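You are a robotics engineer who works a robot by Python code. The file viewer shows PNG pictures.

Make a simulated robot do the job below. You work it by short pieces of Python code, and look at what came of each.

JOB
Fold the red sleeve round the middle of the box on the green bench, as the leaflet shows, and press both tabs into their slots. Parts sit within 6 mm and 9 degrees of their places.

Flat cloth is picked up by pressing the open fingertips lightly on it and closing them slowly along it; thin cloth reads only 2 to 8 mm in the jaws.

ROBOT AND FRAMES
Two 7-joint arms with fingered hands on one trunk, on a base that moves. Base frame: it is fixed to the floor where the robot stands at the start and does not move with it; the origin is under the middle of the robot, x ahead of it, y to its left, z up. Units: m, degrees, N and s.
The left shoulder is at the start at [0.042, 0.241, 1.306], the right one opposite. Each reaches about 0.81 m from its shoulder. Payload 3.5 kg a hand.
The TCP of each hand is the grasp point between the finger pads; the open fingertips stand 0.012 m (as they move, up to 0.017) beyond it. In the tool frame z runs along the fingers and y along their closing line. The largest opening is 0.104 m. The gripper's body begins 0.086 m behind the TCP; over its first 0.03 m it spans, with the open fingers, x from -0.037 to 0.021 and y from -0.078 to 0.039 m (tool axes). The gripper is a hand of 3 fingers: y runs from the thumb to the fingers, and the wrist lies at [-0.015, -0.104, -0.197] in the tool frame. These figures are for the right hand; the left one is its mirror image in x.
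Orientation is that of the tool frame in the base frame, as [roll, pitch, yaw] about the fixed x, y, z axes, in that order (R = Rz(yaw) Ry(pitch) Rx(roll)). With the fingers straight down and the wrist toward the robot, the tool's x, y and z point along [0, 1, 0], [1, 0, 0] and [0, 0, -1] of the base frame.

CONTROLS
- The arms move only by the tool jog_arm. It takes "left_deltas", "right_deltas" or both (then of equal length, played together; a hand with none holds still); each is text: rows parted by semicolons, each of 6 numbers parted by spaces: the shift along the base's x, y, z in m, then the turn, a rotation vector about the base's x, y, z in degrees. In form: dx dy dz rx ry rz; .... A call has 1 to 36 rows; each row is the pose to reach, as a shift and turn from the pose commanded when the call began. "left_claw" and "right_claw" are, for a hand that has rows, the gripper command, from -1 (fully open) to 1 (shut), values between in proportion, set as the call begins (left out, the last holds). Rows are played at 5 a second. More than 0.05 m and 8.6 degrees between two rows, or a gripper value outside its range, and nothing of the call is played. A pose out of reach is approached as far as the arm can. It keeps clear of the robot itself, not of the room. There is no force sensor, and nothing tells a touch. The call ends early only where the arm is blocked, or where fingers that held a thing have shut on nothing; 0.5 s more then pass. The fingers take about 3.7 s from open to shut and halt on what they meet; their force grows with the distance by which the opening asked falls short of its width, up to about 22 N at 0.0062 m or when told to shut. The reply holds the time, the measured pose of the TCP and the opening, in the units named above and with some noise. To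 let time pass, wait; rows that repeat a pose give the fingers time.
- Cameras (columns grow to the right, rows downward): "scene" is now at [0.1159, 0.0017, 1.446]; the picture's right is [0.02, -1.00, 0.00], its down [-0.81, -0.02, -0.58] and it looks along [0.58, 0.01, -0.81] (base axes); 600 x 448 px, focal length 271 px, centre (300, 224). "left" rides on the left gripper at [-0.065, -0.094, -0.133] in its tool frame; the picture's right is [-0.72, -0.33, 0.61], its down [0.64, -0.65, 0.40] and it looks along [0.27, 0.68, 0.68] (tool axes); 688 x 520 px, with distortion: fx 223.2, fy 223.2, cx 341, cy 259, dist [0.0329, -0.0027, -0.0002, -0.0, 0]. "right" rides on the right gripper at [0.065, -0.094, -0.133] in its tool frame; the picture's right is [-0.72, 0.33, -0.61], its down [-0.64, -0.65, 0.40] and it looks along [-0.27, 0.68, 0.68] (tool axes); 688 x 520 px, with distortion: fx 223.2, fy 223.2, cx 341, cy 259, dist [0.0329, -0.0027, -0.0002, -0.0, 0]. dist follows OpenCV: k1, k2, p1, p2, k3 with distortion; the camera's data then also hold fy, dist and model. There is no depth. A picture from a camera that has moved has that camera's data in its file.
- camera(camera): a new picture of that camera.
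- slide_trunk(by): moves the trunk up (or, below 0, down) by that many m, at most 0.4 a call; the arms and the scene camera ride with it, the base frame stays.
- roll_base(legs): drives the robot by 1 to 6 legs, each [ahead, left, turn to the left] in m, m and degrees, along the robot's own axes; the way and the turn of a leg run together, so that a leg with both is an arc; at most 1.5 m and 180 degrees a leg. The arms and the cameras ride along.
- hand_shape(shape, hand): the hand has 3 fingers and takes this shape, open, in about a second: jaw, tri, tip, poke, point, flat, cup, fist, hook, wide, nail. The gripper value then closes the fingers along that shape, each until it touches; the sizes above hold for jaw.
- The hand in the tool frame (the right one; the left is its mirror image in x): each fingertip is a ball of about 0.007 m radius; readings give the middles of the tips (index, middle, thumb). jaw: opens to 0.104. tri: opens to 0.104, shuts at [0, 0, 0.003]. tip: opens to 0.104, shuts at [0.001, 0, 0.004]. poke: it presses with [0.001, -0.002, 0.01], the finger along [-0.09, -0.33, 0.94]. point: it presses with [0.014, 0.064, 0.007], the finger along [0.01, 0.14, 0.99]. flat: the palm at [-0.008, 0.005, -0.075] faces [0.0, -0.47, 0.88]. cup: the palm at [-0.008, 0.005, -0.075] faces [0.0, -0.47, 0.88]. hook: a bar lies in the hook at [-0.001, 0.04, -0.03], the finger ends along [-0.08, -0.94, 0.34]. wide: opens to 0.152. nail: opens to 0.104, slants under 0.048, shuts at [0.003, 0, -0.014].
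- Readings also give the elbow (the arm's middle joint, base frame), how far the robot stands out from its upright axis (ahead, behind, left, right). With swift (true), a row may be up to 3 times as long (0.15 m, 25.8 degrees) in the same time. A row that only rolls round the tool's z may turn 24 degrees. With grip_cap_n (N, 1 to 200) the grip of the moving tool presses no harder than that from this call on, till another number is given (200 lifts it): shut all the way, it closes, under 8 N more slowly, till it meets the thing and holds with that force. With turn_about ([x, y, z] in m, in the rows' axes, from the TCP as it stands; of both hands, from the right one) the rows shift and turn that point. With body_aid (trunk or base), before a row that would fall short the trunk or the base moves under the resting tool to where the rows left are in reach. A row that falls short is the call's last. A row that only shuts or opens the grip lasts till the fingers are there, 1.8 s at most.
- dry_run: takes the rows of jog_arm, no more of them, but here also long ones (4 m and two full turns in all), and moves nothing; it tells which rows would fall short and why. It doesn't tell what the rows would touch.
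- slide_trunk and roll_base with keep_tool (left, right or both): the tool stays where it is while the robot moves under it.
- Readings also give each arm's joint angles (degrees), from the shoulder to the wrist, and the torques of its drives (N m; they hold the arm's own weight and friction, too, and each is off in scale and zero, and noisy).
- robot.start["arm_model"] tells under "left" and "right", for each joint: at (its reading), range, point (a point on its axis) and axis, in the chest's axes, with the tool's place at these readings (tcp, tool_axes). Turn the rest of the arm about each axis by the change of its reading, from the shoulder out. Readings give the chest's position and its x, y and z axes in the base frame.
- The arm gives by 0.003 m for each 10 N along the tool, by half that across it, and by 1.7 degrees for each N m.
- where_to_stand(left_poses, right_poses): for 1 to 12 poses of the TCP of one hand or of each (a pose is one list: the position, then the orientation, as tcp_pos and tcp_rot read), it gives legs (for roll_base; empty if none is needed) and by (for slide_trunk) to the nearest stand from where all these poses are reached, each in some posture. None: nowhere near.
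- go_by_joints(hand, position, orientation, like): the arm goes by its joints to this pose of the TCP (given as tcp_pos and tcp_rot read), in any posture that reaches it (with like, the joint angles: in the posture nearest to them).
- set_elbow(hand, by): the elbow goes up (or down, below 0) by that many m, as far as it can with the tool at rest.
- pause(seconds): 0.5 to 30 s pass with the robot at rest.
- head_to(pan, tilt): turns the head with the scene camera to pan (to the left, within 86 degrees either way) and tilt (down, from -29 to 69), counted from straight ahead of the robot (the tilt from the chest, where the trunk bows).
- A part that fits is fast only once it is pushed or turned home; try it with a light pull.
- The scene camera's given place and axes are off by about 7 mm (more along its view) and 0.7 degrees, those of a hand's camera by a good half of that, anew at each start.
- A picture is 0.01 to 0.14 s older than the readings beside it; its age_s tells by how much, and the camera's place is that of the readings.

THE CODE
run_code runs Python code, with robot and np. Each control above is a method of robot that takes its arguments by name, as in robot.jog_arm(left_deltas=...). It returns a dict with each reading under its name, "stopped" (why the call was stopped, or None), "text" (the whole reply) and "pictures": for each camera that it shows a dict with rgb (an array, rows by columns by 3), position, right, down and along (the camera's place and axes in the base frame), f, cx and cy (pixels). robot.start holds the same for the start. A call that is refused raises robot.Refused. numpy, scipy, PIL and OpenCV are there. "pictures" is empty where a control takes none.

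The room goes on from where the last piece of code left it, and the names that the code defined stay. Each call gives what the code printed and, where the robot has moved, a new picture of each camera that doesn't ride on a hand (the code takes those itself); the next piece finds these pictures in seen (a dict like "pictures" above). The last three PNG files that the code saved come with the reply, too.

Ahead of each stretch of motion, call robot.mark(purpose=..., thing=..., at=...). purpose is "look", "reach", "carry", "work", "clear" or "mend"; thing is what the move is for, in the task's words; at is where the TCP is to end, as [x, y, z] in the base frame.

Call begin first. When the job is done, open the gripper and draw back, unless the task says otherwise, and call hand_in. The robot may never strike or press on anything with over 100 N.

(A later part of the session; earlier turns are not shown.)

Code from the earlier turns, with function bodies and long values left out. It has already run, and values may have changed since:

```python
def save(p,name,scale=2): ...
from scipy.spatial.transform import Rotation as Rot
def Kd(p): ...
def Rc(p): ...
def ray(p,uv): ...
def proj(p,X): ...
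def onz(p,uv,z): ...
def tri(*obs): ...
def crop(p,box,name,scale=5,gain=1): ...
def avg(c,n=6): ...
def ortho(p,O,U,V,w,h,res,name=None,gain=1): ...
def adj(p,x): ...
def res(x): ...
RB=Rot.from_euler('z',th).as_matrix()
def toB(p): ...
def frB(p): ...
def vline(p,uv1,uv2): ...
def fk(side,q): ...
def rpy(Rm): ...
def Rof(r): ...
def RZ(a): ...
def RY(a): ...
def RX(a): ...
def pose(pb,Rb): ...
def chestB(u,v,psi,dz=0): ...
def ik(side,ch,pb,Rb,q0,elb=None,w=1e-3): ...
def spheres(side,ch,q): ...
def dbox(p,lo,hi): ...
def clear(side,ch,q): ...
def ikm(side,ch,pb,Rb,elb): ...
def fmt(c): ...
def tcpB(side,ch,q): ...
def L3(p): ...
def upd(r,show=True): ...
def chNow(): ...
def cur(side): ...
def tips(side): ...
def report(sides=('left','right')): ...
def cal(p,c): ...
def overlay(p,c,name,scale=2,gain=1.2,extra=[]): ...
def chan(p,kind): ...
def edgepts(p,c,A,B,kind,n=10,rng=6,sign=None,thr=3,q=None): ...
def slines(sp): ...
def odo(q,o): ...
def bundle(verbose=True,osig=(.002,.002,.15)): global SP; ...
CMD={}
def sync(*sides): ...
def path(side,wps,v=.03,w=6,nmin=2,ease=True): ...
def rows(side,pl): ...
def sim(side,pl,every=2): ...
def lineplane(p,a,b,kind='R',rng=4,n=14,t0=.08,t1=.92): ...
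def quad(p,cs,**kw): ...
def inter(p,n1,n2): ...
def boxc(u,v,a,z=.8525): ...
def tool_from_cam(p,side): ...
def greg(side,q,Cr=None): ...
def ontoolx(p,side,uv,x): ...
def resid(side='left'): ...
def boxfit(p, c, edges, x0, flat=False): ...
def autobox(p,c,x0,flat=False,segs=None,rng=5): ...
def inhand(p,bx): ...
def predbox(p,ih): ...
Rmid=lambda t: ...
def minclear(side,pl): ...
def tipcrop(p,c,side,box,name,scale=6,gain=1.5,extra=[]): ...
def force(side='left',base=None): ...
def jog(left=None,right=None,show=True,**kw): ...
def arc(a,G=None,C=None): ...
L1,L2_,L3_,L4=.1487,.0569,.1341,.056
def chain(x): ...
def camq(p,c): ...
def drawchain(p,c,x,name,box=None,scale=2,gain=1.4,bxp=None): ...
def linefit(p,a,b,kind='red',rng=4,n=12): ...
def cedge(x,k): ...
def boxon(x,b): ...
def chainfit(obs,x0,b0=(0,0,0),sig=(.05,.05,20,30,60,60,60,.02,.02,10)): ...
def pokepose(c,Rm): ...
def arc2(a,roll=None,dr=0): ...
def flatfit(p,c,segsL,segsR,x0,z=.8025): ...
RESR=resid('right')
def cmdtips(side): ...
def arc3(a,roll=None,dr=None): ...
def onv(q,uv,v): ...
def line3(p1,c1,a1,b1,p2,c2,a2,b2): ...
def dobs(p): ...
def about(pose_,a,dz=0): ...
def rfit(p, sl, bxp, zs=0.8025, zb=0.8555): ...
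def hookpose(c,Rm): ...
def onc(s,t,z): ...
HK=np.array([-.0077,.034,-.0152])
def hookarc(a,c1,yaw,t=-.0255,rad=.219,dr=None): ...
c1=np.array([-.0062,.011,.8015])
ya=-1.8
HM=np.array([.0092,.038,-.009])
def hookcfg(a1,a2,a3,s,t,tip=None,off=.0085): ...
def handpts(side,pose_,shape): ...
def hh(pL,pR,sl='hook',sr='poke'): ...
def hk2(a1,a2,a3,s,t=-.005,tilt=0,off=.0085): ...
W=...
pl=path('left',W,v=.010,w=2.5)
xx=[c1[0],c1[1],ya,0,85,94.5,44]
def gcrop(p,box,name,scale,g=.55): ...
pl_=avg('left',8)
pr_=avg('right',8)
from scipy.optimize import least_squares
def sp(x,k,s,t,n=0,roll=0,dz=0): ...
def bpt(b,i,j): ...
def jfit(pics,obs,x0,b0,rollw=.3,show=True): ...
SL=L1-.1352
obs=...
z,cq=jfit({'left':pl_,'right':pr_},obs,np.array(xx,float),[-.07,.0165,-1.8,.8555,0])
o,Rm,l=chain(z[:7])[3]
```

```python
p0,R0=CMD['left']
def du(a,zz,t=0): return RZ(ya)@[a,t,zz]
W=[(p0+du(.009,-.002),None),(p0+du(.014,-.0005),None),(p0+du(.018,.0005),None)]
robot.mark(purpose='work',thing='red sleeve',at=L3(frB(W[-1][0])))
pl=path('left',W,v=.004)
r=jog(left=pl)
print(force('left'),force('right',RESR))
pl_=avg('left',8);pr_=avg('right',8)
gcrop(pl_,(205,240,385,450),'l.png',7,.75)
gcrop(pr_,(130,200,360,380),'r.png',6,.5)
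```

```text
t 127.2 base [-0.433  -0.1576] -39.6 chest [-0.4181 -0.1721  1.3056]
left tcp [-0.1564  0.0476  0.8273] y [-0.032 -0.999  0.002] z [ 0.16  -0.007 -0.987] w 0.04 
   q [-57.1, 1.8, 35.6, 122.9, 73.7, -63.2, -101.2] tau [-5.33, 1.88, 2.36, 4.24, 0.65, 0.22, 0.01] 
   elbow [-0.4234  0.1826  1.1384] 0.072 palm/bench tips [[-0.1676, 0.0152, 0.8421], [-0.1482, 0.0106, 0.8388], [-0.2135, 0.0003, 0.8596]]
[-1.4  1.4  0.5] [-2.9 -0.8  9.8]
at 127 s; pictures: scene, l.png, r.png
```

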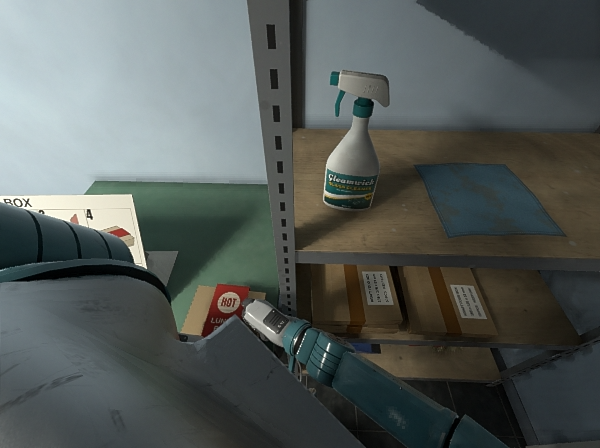

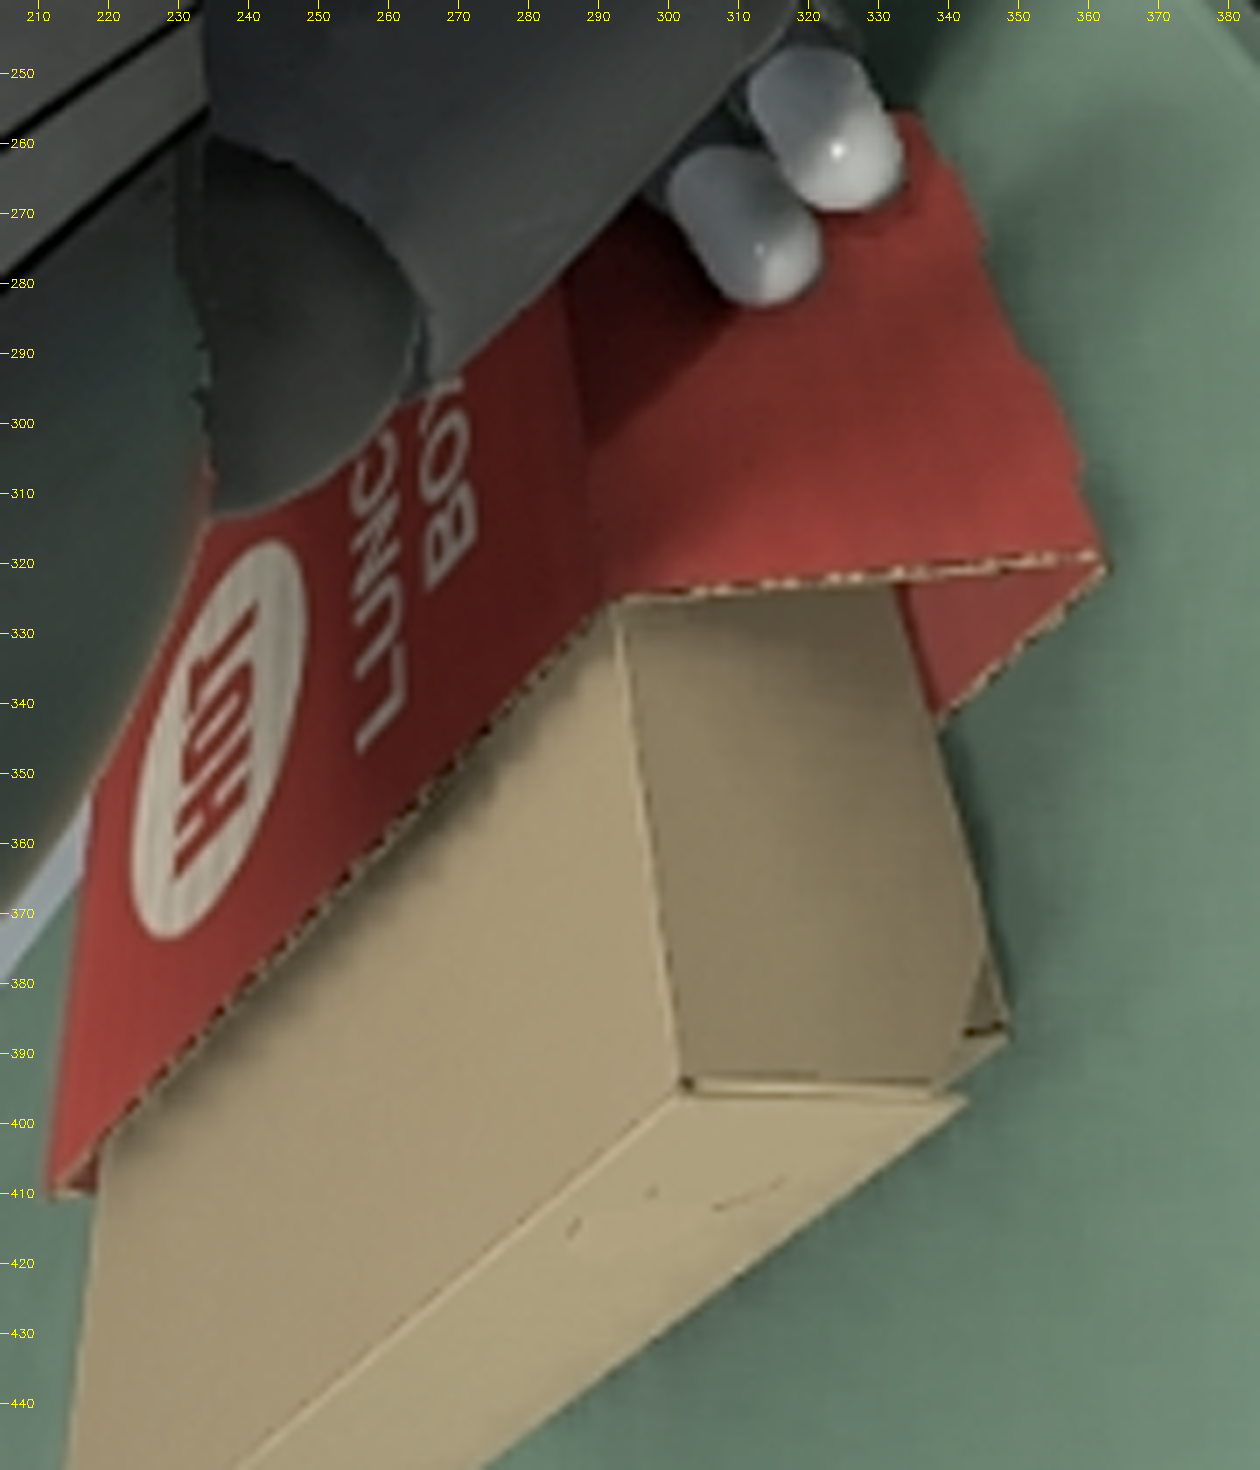

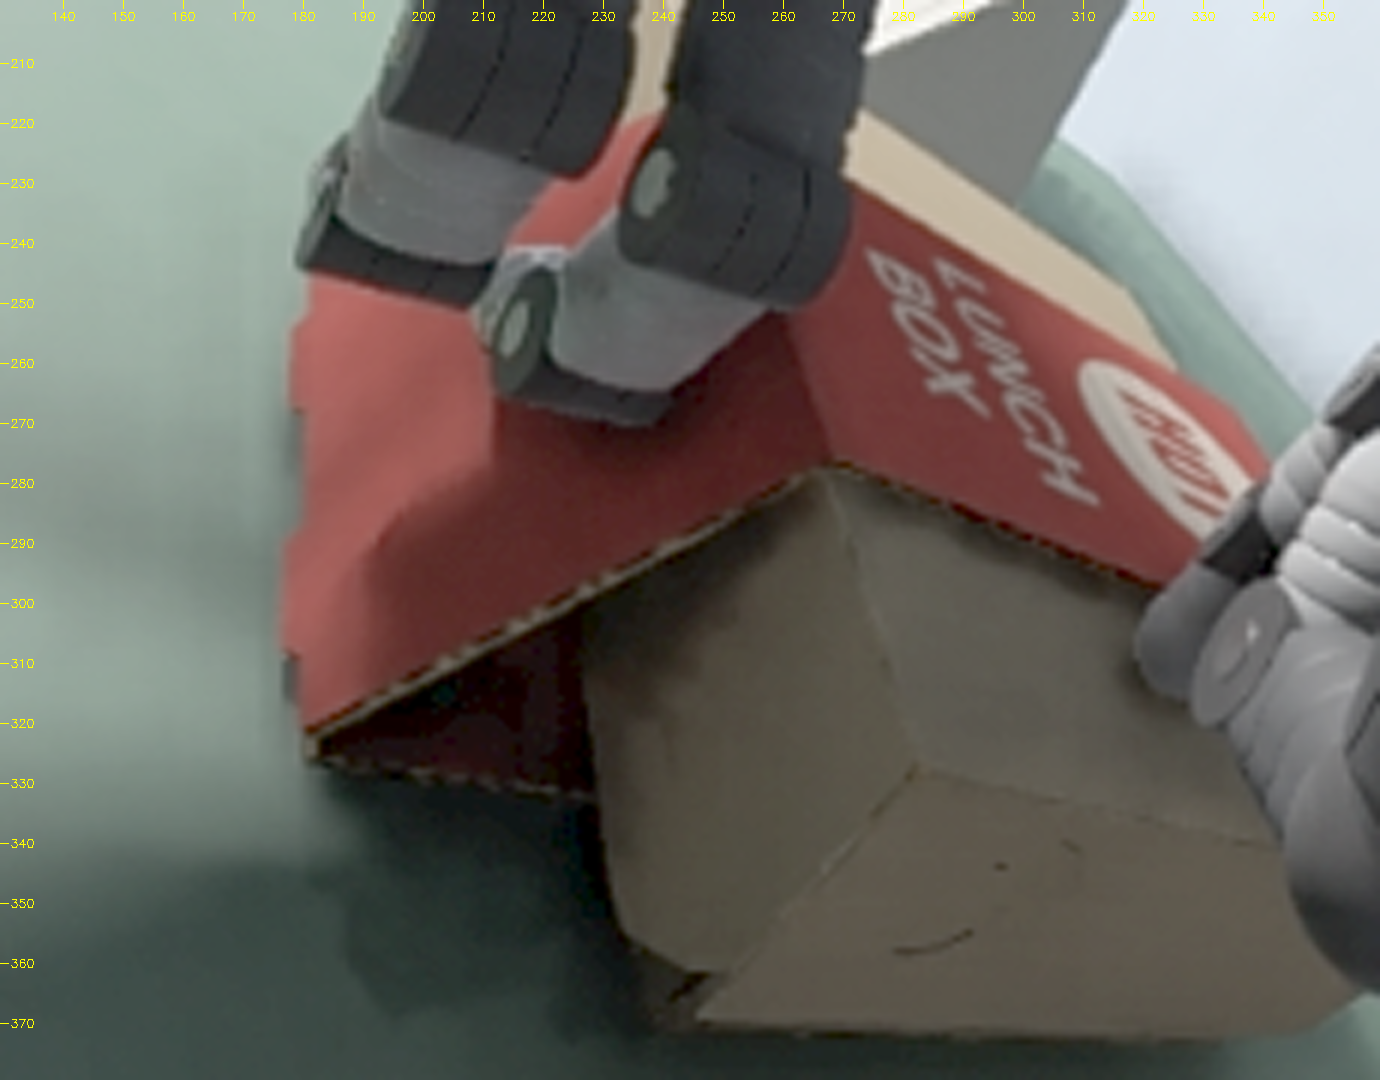

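```python
obs=[('left',(0,0,.04),(362,321.3)),('left',(3,L4,.04),(361.5,318.5)),('left',(3,0,.04),(291.5,325.5)),('left',(2,0,.04),(212.3,409.6)),('left',('b',-1,1),(301.7,395.5)),
('right',(0,0,-.04),(181.3,326.3)),('right',(3,L4,-.04),(181,322.7)),('right',(3,0,-.04),(267.7,277)),('right',(2,0,.04,-.001),(335.3,267.8)),('right',('b',-1,-1),(282.3,327.3)),('right',('b',1,1),(316.5,247))]
z,cq=jfit({'left':pl_,'right':pr_},obs,z[:7],[-.07,.0165,-1.8,.8555,0])
o,Rm,l=chain(z[:7])[3];print('middle tip in panel 4',Rm.T@(tips('left')[1]+z[13:16]-o))
gcrop(pl_,(320,250,380,345),'l.png',14,.75)
gcrop(pr_,(160,240,240,340),'r.png',14,.5)
```

```text
sleeve [-0.0053  0.0077 -2.683   0.0352 83.8602 97.0936 64.9844  3.1066] total 245.9 box [-0.0712  0.0107 -3.1556  0.8577  3.3498] cams [-0.0008  0.     -0.0011  0.0453  0.0916 -0.0469  0.0008 -0.     -0.0001 -0.0639  0.1809 -0.2361]
res [[0.1, -0.3], [-0.4, 0.3], [0.4, -0.2], [-0.1, 0.0], [0.1, 0.1], [0.1, 0.1], [-0.1, -0.3], [0.1, 0.1], [-0.1, 0.2], [0.0, 0.1], [-0.0, 0.1]]
box rel (ideal -0.0676,0) [-0.066  -0.0001] c3 [-0.1333  0.0107  0.8579] end [-0.1559  0.0145  0.8069] slot [-0.1403  0.014   0.8037]
middle tip in panel 4 [ 0.023  -0.0037 -0.007 ]
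at 127 s; pictures: l.png, r.png
```

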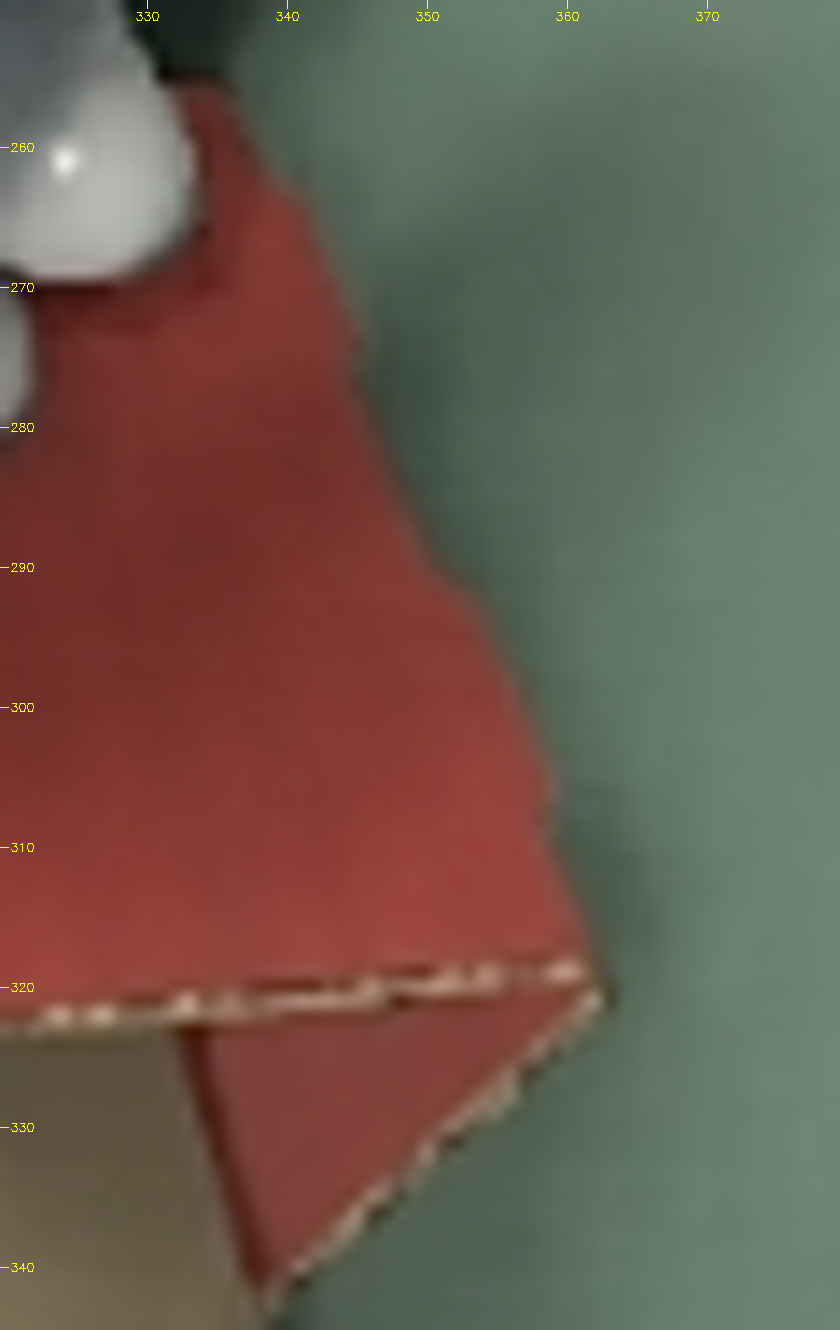

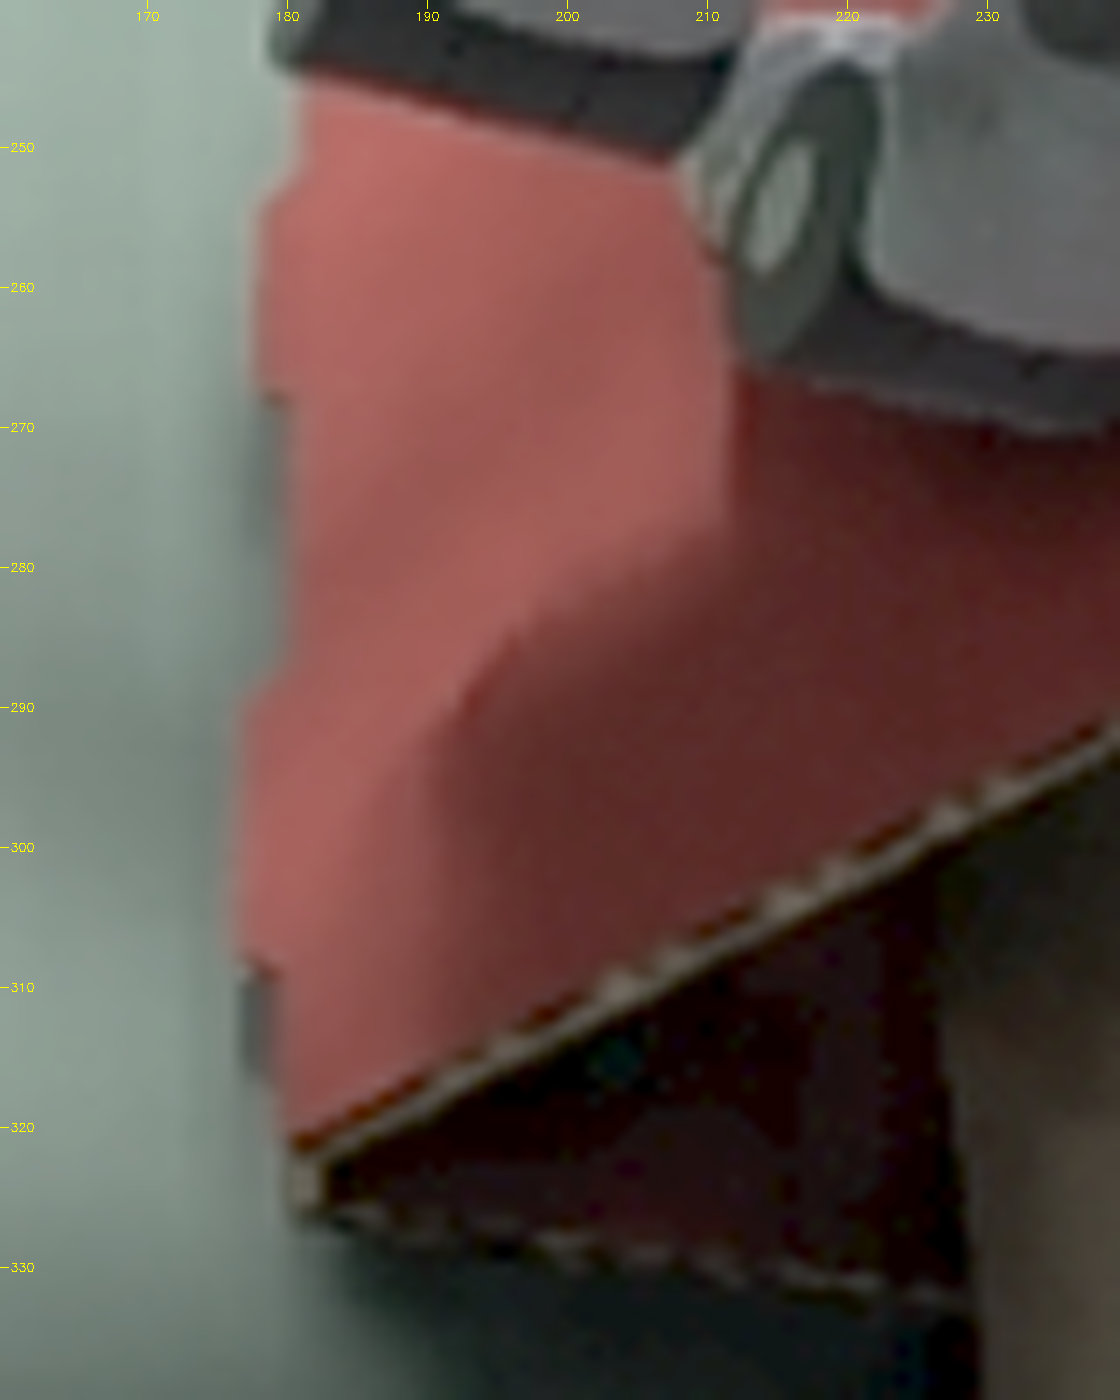

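```python
ya=-2.7;c1=np.array([z[0],z[1],.8015])
p0,R0=CMD['left'];tip0=p0+R0@HM
def rel(th,l,off=.0091):
    t=np.radians(th);return np.array([l*np.cos(t)+off*np.sin(t),0,l*np.sin(t)-off*np.cos(t)])
Ecmd=tip0-RZ(ya)@rel(246,.0246);Rt0=R0.copy()
print(tip0,Ecmd)
def ep(th,l,yaw,t=0):
    Rh=RZ(yaw)@Rt0;return (Ecmd+RZ(ya)@(rel(th,l)+[0,t,0])-Rh@HM,Rh)
W=[ep(244,.034,-10,-.005),ep(241,.040,-24,-.008),ep(238,.036,-34,-.005),ep(240,.031,-35,-.005),ep(248,.0295,-35,-.005)]
pl=path('left',W,v=.005,w=4)
sim('left',pl,2);print([float(hh(p,cur('right'))) for p in pl])
for w in W:print(np.round(w[0]+w[1]@HM,4),np.round(w[0]+w[1]@HK,4))
print(np.round(handpts('left',W[1],'hook')[0],3))
```

```text
[-0.1508  0.0105  0.8399] [-0.1325  0.0097  0.8586]
  0 [-0.157  0.048  0.828] [ -57.    3.   36.  123.   74.  -64. -102.] 0.0 [-0.422  0.184  1.137] 0.073 palm/bench
  2 [-0.156  0.045  0.823] [ -56.    6.   34.  121.   74.  -66. -105.] 0.0 [-0.407  0.193  1.133] 0.068 palm/bench
  4 [-0.154  0.043  0.82 ] [ -55.   10.   33.  120.   75.  -68. -108.] 0.0 [-0.389  0.204  1.129] 0.065 palm/bench
  6 [-0.151  0.041  0.818] [ -53.   14.   31.  119.   75.  -71. -111.] 0.0 [-0.369  0.213  1.126] 0.063 palm/bench
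  8 [-0.147  0.041  0.82 ] [ -52.   18.   30.  118.   76.  -74. -114.] 0.0 [-0.349  0.223  1.125] 0.065 palm/bench
  10 [-0.14   0.041  0.826] [ -51.   21.   30.  118.   77.  -77. -115.] 0.0 [-0.333  0.229  1.125] 0.071 palm/bench
  12 [-0.136  0.041  0.824] [ -51.   22.   29.  117.   77.  -77. -115.] 0.0 [-0.329  0.229  1.123] 0.070 palm/bench
every row is in reach
left fingertips at the last pose, as now bent (base frame): [[0.407, -0.128, 0.837], [0.424, -0.138, 0.834], [0.359, -0.13, 0.856]]
[0.053, 0.055, 0.057, 0.059, 0.062, 0.064, 0.066, 0.069, 0.071, 0.072, 0.07, 0.068, 0.067]
[-0.1558  0.0058  0.8321] [-0.1723  0.0133  0.8355]
[-0.1602  0.003   0.8281] [-0.1744  0.0143  0.8315]
[-0.1595  0.0059  0.8329] [-0.1715  0.0195  0.8364]
[-0.1561  0.0058  0.8363] [-0.1679  0.0196  0.8398]
[-0.1522  0.0056  0.8347] [-0.164   0.0194  0.8382]
[[-0.184  0.018  0.891]
 [-0.165  0.009  0.891]
 [-0.164  0.047  0.912]
 [-0.149  0.073  0.932]
 [-0.132  0.098  0.963]
 [-0.12   0.141  1.015]
 [-0.186  0.162  0.939]
 [-0.161  0.073  0.89 ]
 [-0.174  0.014  0.831]
 [-0.16   0.003  0.828]
 [-0.182  0.     0.836]
 [-0.167 -0.011  0.833]
 [-0.191 -0.011  0.852]
 [-0.175 -0.021  0.852]
 [-0.221  0.02   0.852]
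 [-0.208  0.035  0.859]
 [-0.186  0.058  0.872]]
at 127 s; pictures: scene
```

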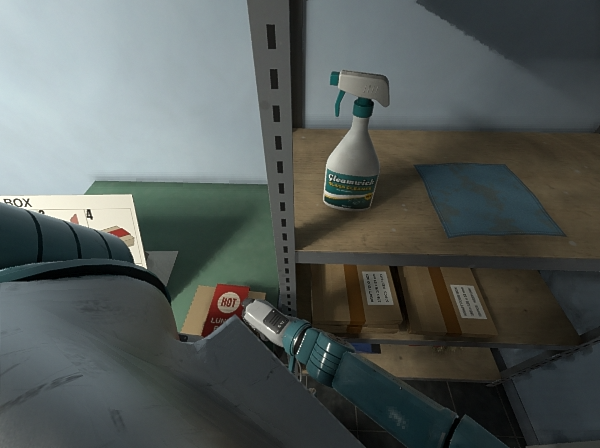

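```python
W=[ep(244,.034,-10,-.002),ep(241,.040,-24,-.003),ep(238,.036,-34,-.002),ep(240,.031,-35,-.002),ep(249,.0295,-35,-.002)]
robot.mark(purpose='work',thing='red sleeve tabs',at=L3(frB(W[-1][0])))
pl=path('left',W,v=.005,w=4)
r=jog(left=pl)
print(force('left'),force('right',RESR))
pl_=avg('left',8);pr_=avg('right',8)
gcrop(pl_,(190,230,400,450),'l.png',6,.75)
gcrop(pr_,(130,200,360,380),'r.png',6,.5)
```

```text
t 130.4 base [-0.4332 -0.1577] -39.6 chest [-0.4184 -0.1723  1.3054]
left tcp [-0.1343  0.0426  0.8239] y [-0.599 -0.801 -0.002] z [ 0.13  -0.095 -0.987] w 0.04 
   q [-50.6, 22.0, 29.6, 116.4, 77.5, -76.7, -115.6] tau [-3.67, 3.83, 2.8, 3.01, 0.12, 0.46, -0.07] 
   elbow [-0.3264  0.234   1.1233] 0.069 palm/bench tips [[-0.1621, 0.0224, 0.8386], [-0.15, 0.0077, 0.8365], [-0.2083, 0.0366, 0.8559]]
[-2.   0.7  3.9] [-1.9 -2.2 10.4]
at 130 s; pictures: scene, l.png, r.png
```

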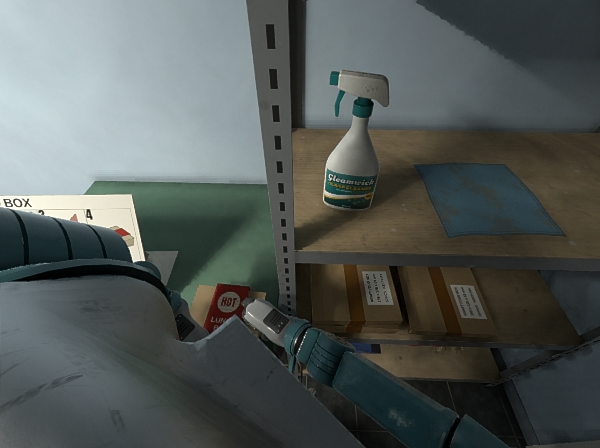

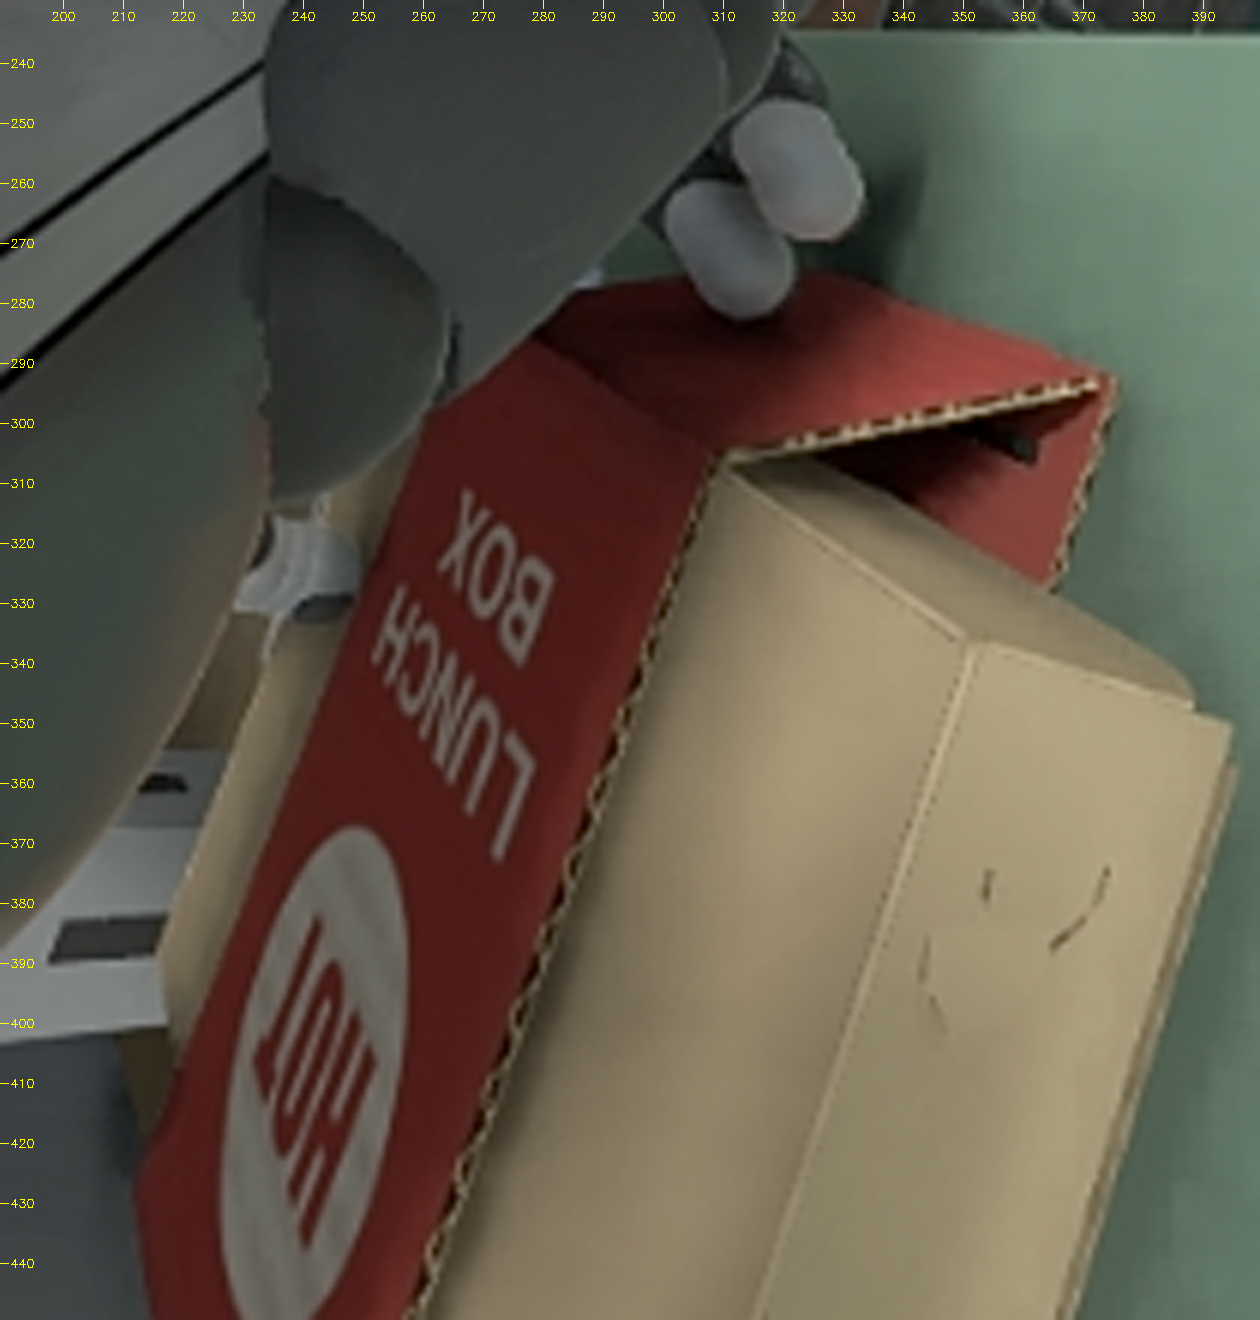

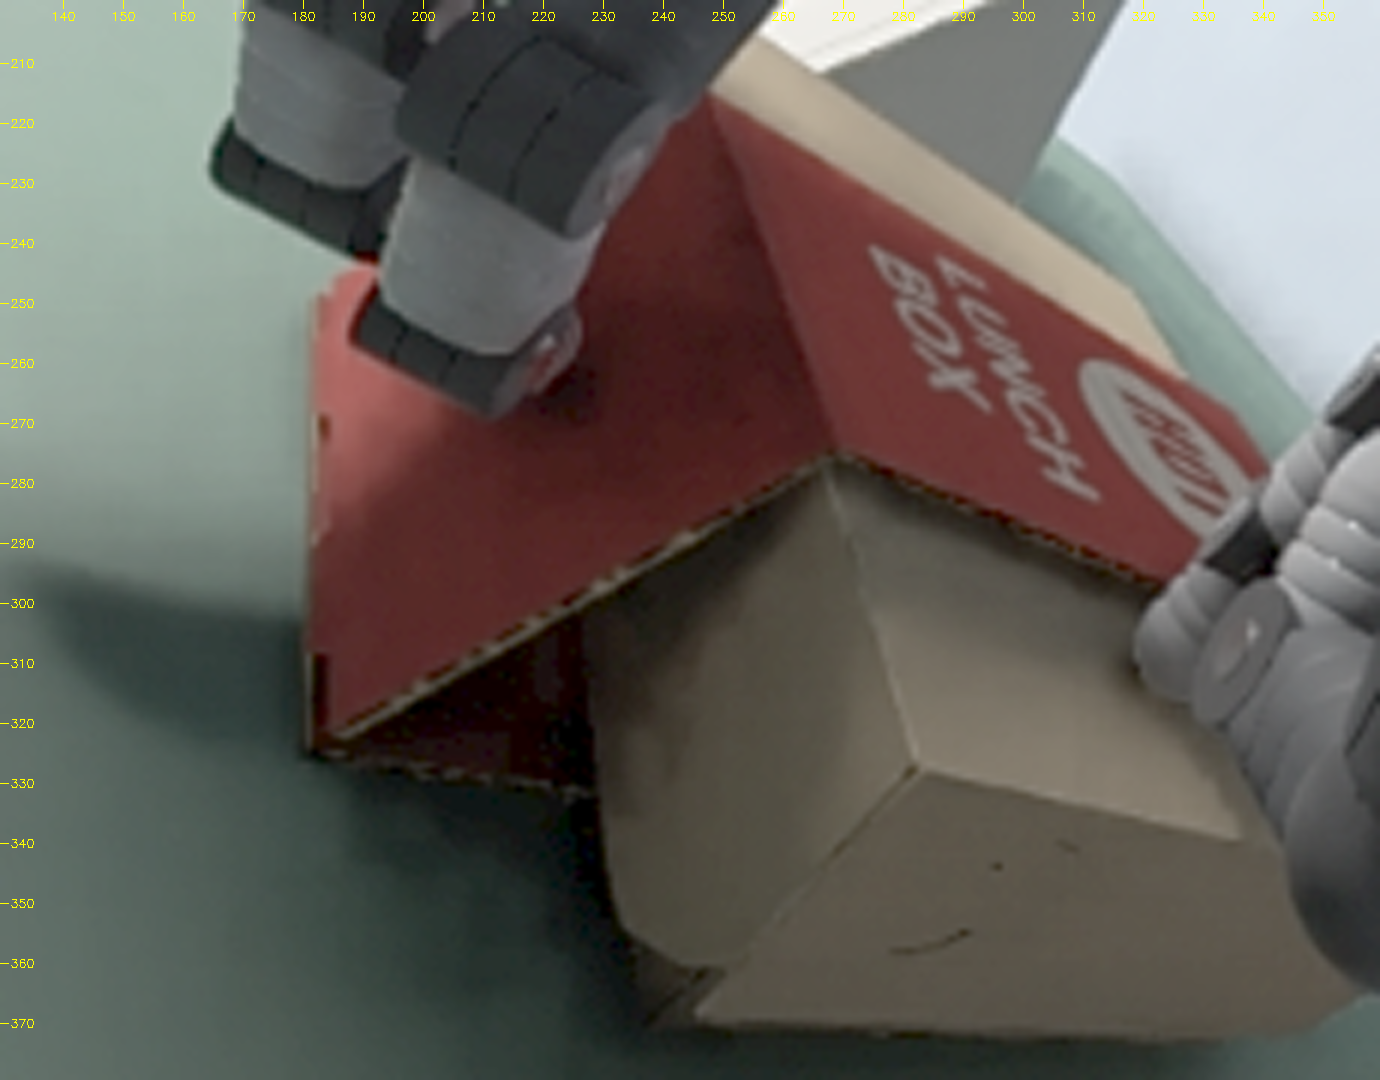

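```python
obs=[('left',(0,0,.04),(375.5,292.3)),('left',(3,L4,.04),(372.5,293.2)),('left',(3,0,.04),(309.5,306)),('left',(2,0,-.04,-.001),(211.8,425)),('left',('b',-1,1),(351.3,336.3)),('left',(0,SL,.031,.001),(362,305)),
('right',(0,0,-.04),(181.3,325.3)),('right',(3,L4,-.04),(184.8,323)),('right',(3,0,-.04),(268.3,275.5)),('right',(2,0,.04,-.001),(335.3,267.8)),('right',(3,0,.04,-.001),(247.6,214.3)),('right',('b',-1,-1),(282.3,327.3)),('right',('b',1,1),(317,247))]
z,cq=jfit({'left':pl_,'right':pr_},obs,z[:7],[-.07,.0165,-1.8,.8555,0])
o,Rm,l=chain(z[:7])[3];print('middle tip in panel 4',Rm.T@(tips('left')[1]+z[13:16]-o))
pl_=avg('left',16);pr_=avg('right',16)
gcrop(pl_,(315,265,390,335),'l.png',16,.75)
gcrop(pr_,(165,240,235,335),'r.png',15,.5)
```

```text
sleeve [-0.0045  0.0079 -2.9258  0.3495 83.0526 97.6955 67.6876  2.9521] total 248.4 box [-0.0691  0.0115 -3.259   0.8578  4.0239] cams [-0.0001 -0.0005 -0.0005 -0.1214  0.0931  0.2207  0.0001  0.0005 -0.0003 -0.0197 -0.0264 -0.2012]
res [[-0.3, 0.4], [0.1, -0.2], [-0.2, -0.2], [0.3, 0.1], [0.3, -0.1], [-0.3, 0.1], [-0.4, -0.3], [0.4, -0.6], [0.3, 0.3], [0.4, 0.3], [-1.3, 0.5], [0.1, 0.1], [0.5, 0.0]]
box rel (ideal -0.0676,0) [-0.0647  0.0003] c3 [-0.132   0.0116  0.8583] end [-0.1521  0.0153  0.8062] slot [-0.1395  0.0148  0.8036]
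middle tip in panel 4 [ 0.0255 -0.0081 -0.0092]
at 130 s; pictures: l.png, r.png
```

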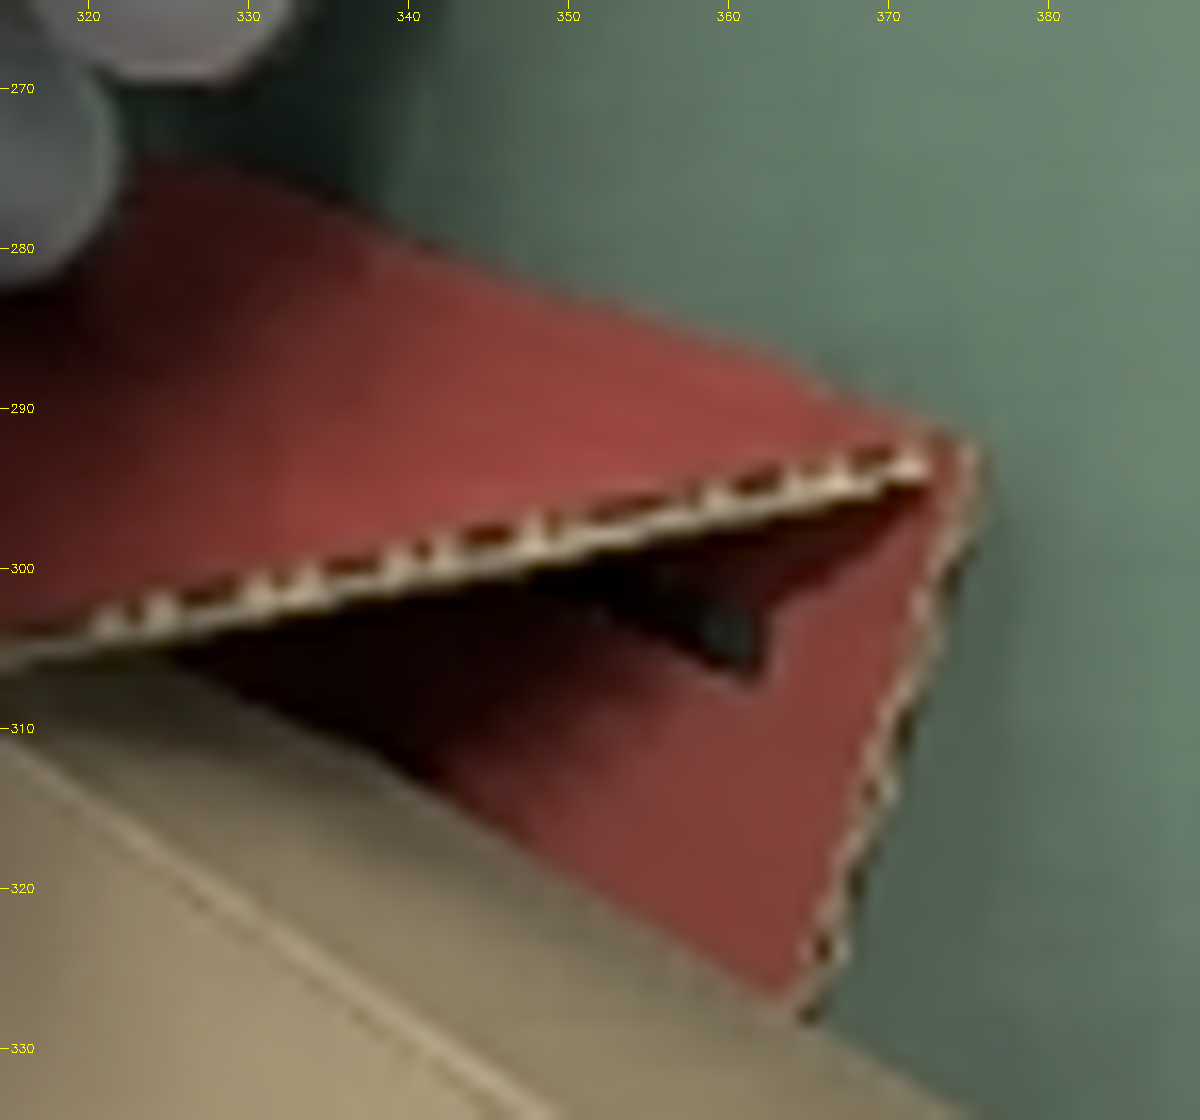

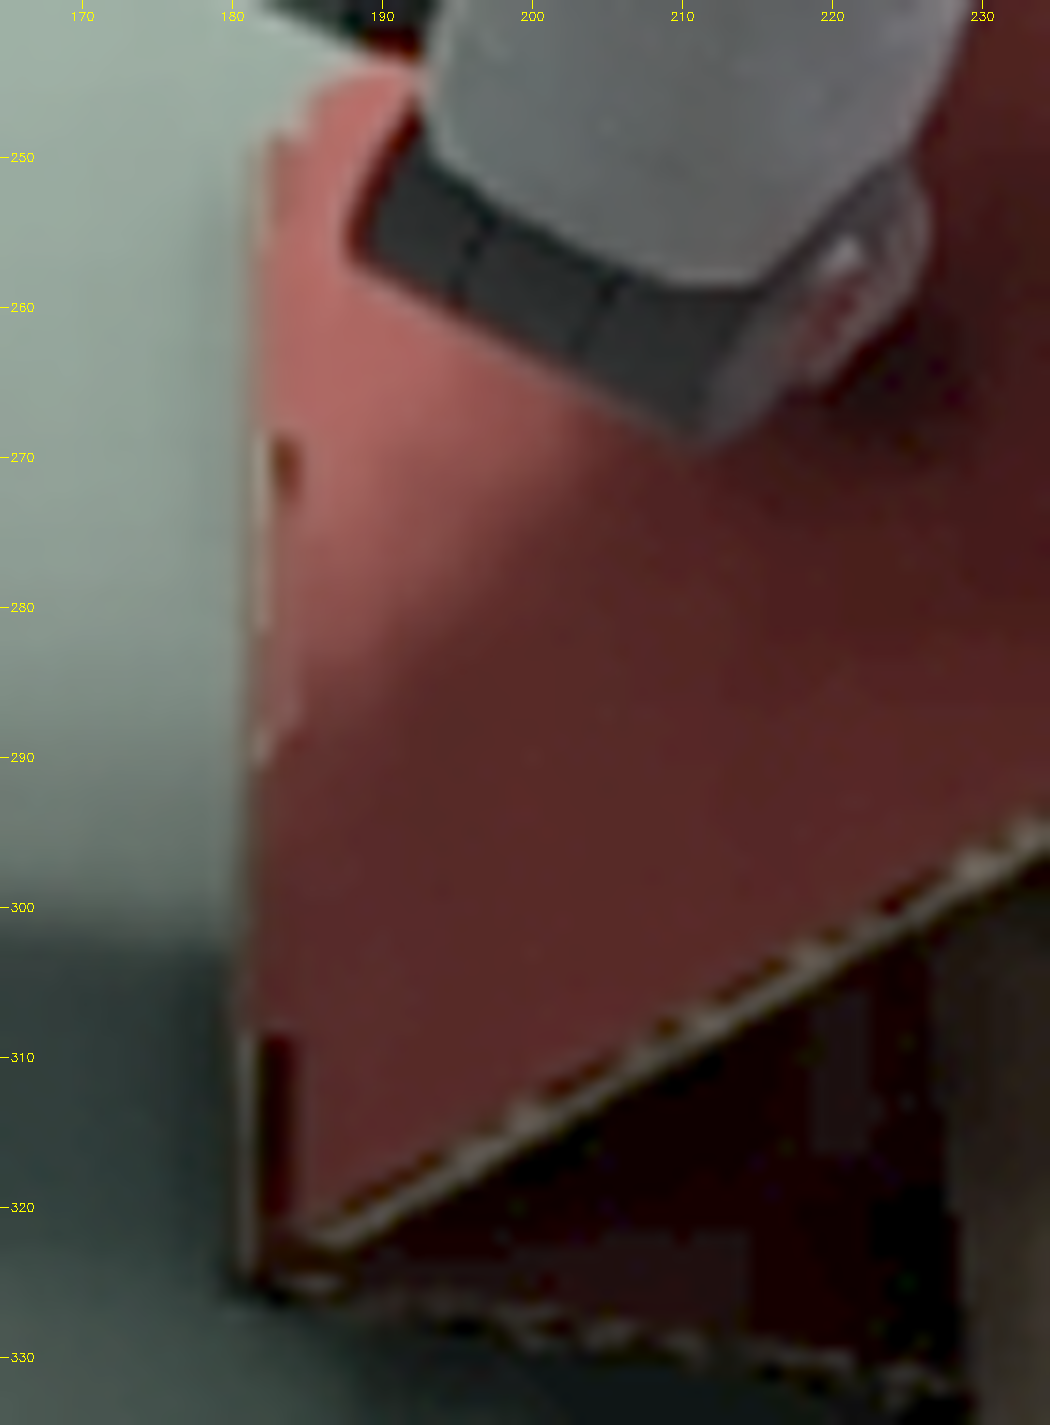

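```python
W=[ep(254,.0265,-35,-.002),ep(262.5,.0235,-35,-.002)]
robot.mark(purpose='work',thing='red sleeve tabs',at=L3(frB(W[-1][0])))
pl=path('left',W,v=.002,w=4)
r=jog(left=pl)
print(force('left'),force('right',RESR))
pl_=avg('left',12);pr_=avg('right',12)
gcrop(pl_,(270,250,400,360),'l.png',10,.7)
gcrop(pr_,(160,205,340,350),'r.png',8,.5)
```

```text
t 132.1 base [-0.433  -0.1576] -39.6 chest [-0.4184 -0.1723  1.3054]
left tcp [-0.1279  0.0428  0.825 ] y [-0.6   -0.8   -0.003] z [ 0.13  -0.093 -0.987] w 0.0399 
   q [-49.9, 22.8, 29.8, 116.1, 77.7, -77.0, -114.9] tau [-3.05, 4.45, 3.36, 3.73, 0.62, 0.22, 0.0] 
   elbow [-0.3217  0.2344  1.1221] 0.070 palm/bench tips [[-0.1557, 0.0226, 0.8396], [-0.1426, 0.0081, 0.8361], [-0.2019, 0.0368, 0.8571]]
[-1.7  0.4 -1. ] [-2.8 -3.1  9.9]
at 132 s; pictures: scene, l.png, r.png
```

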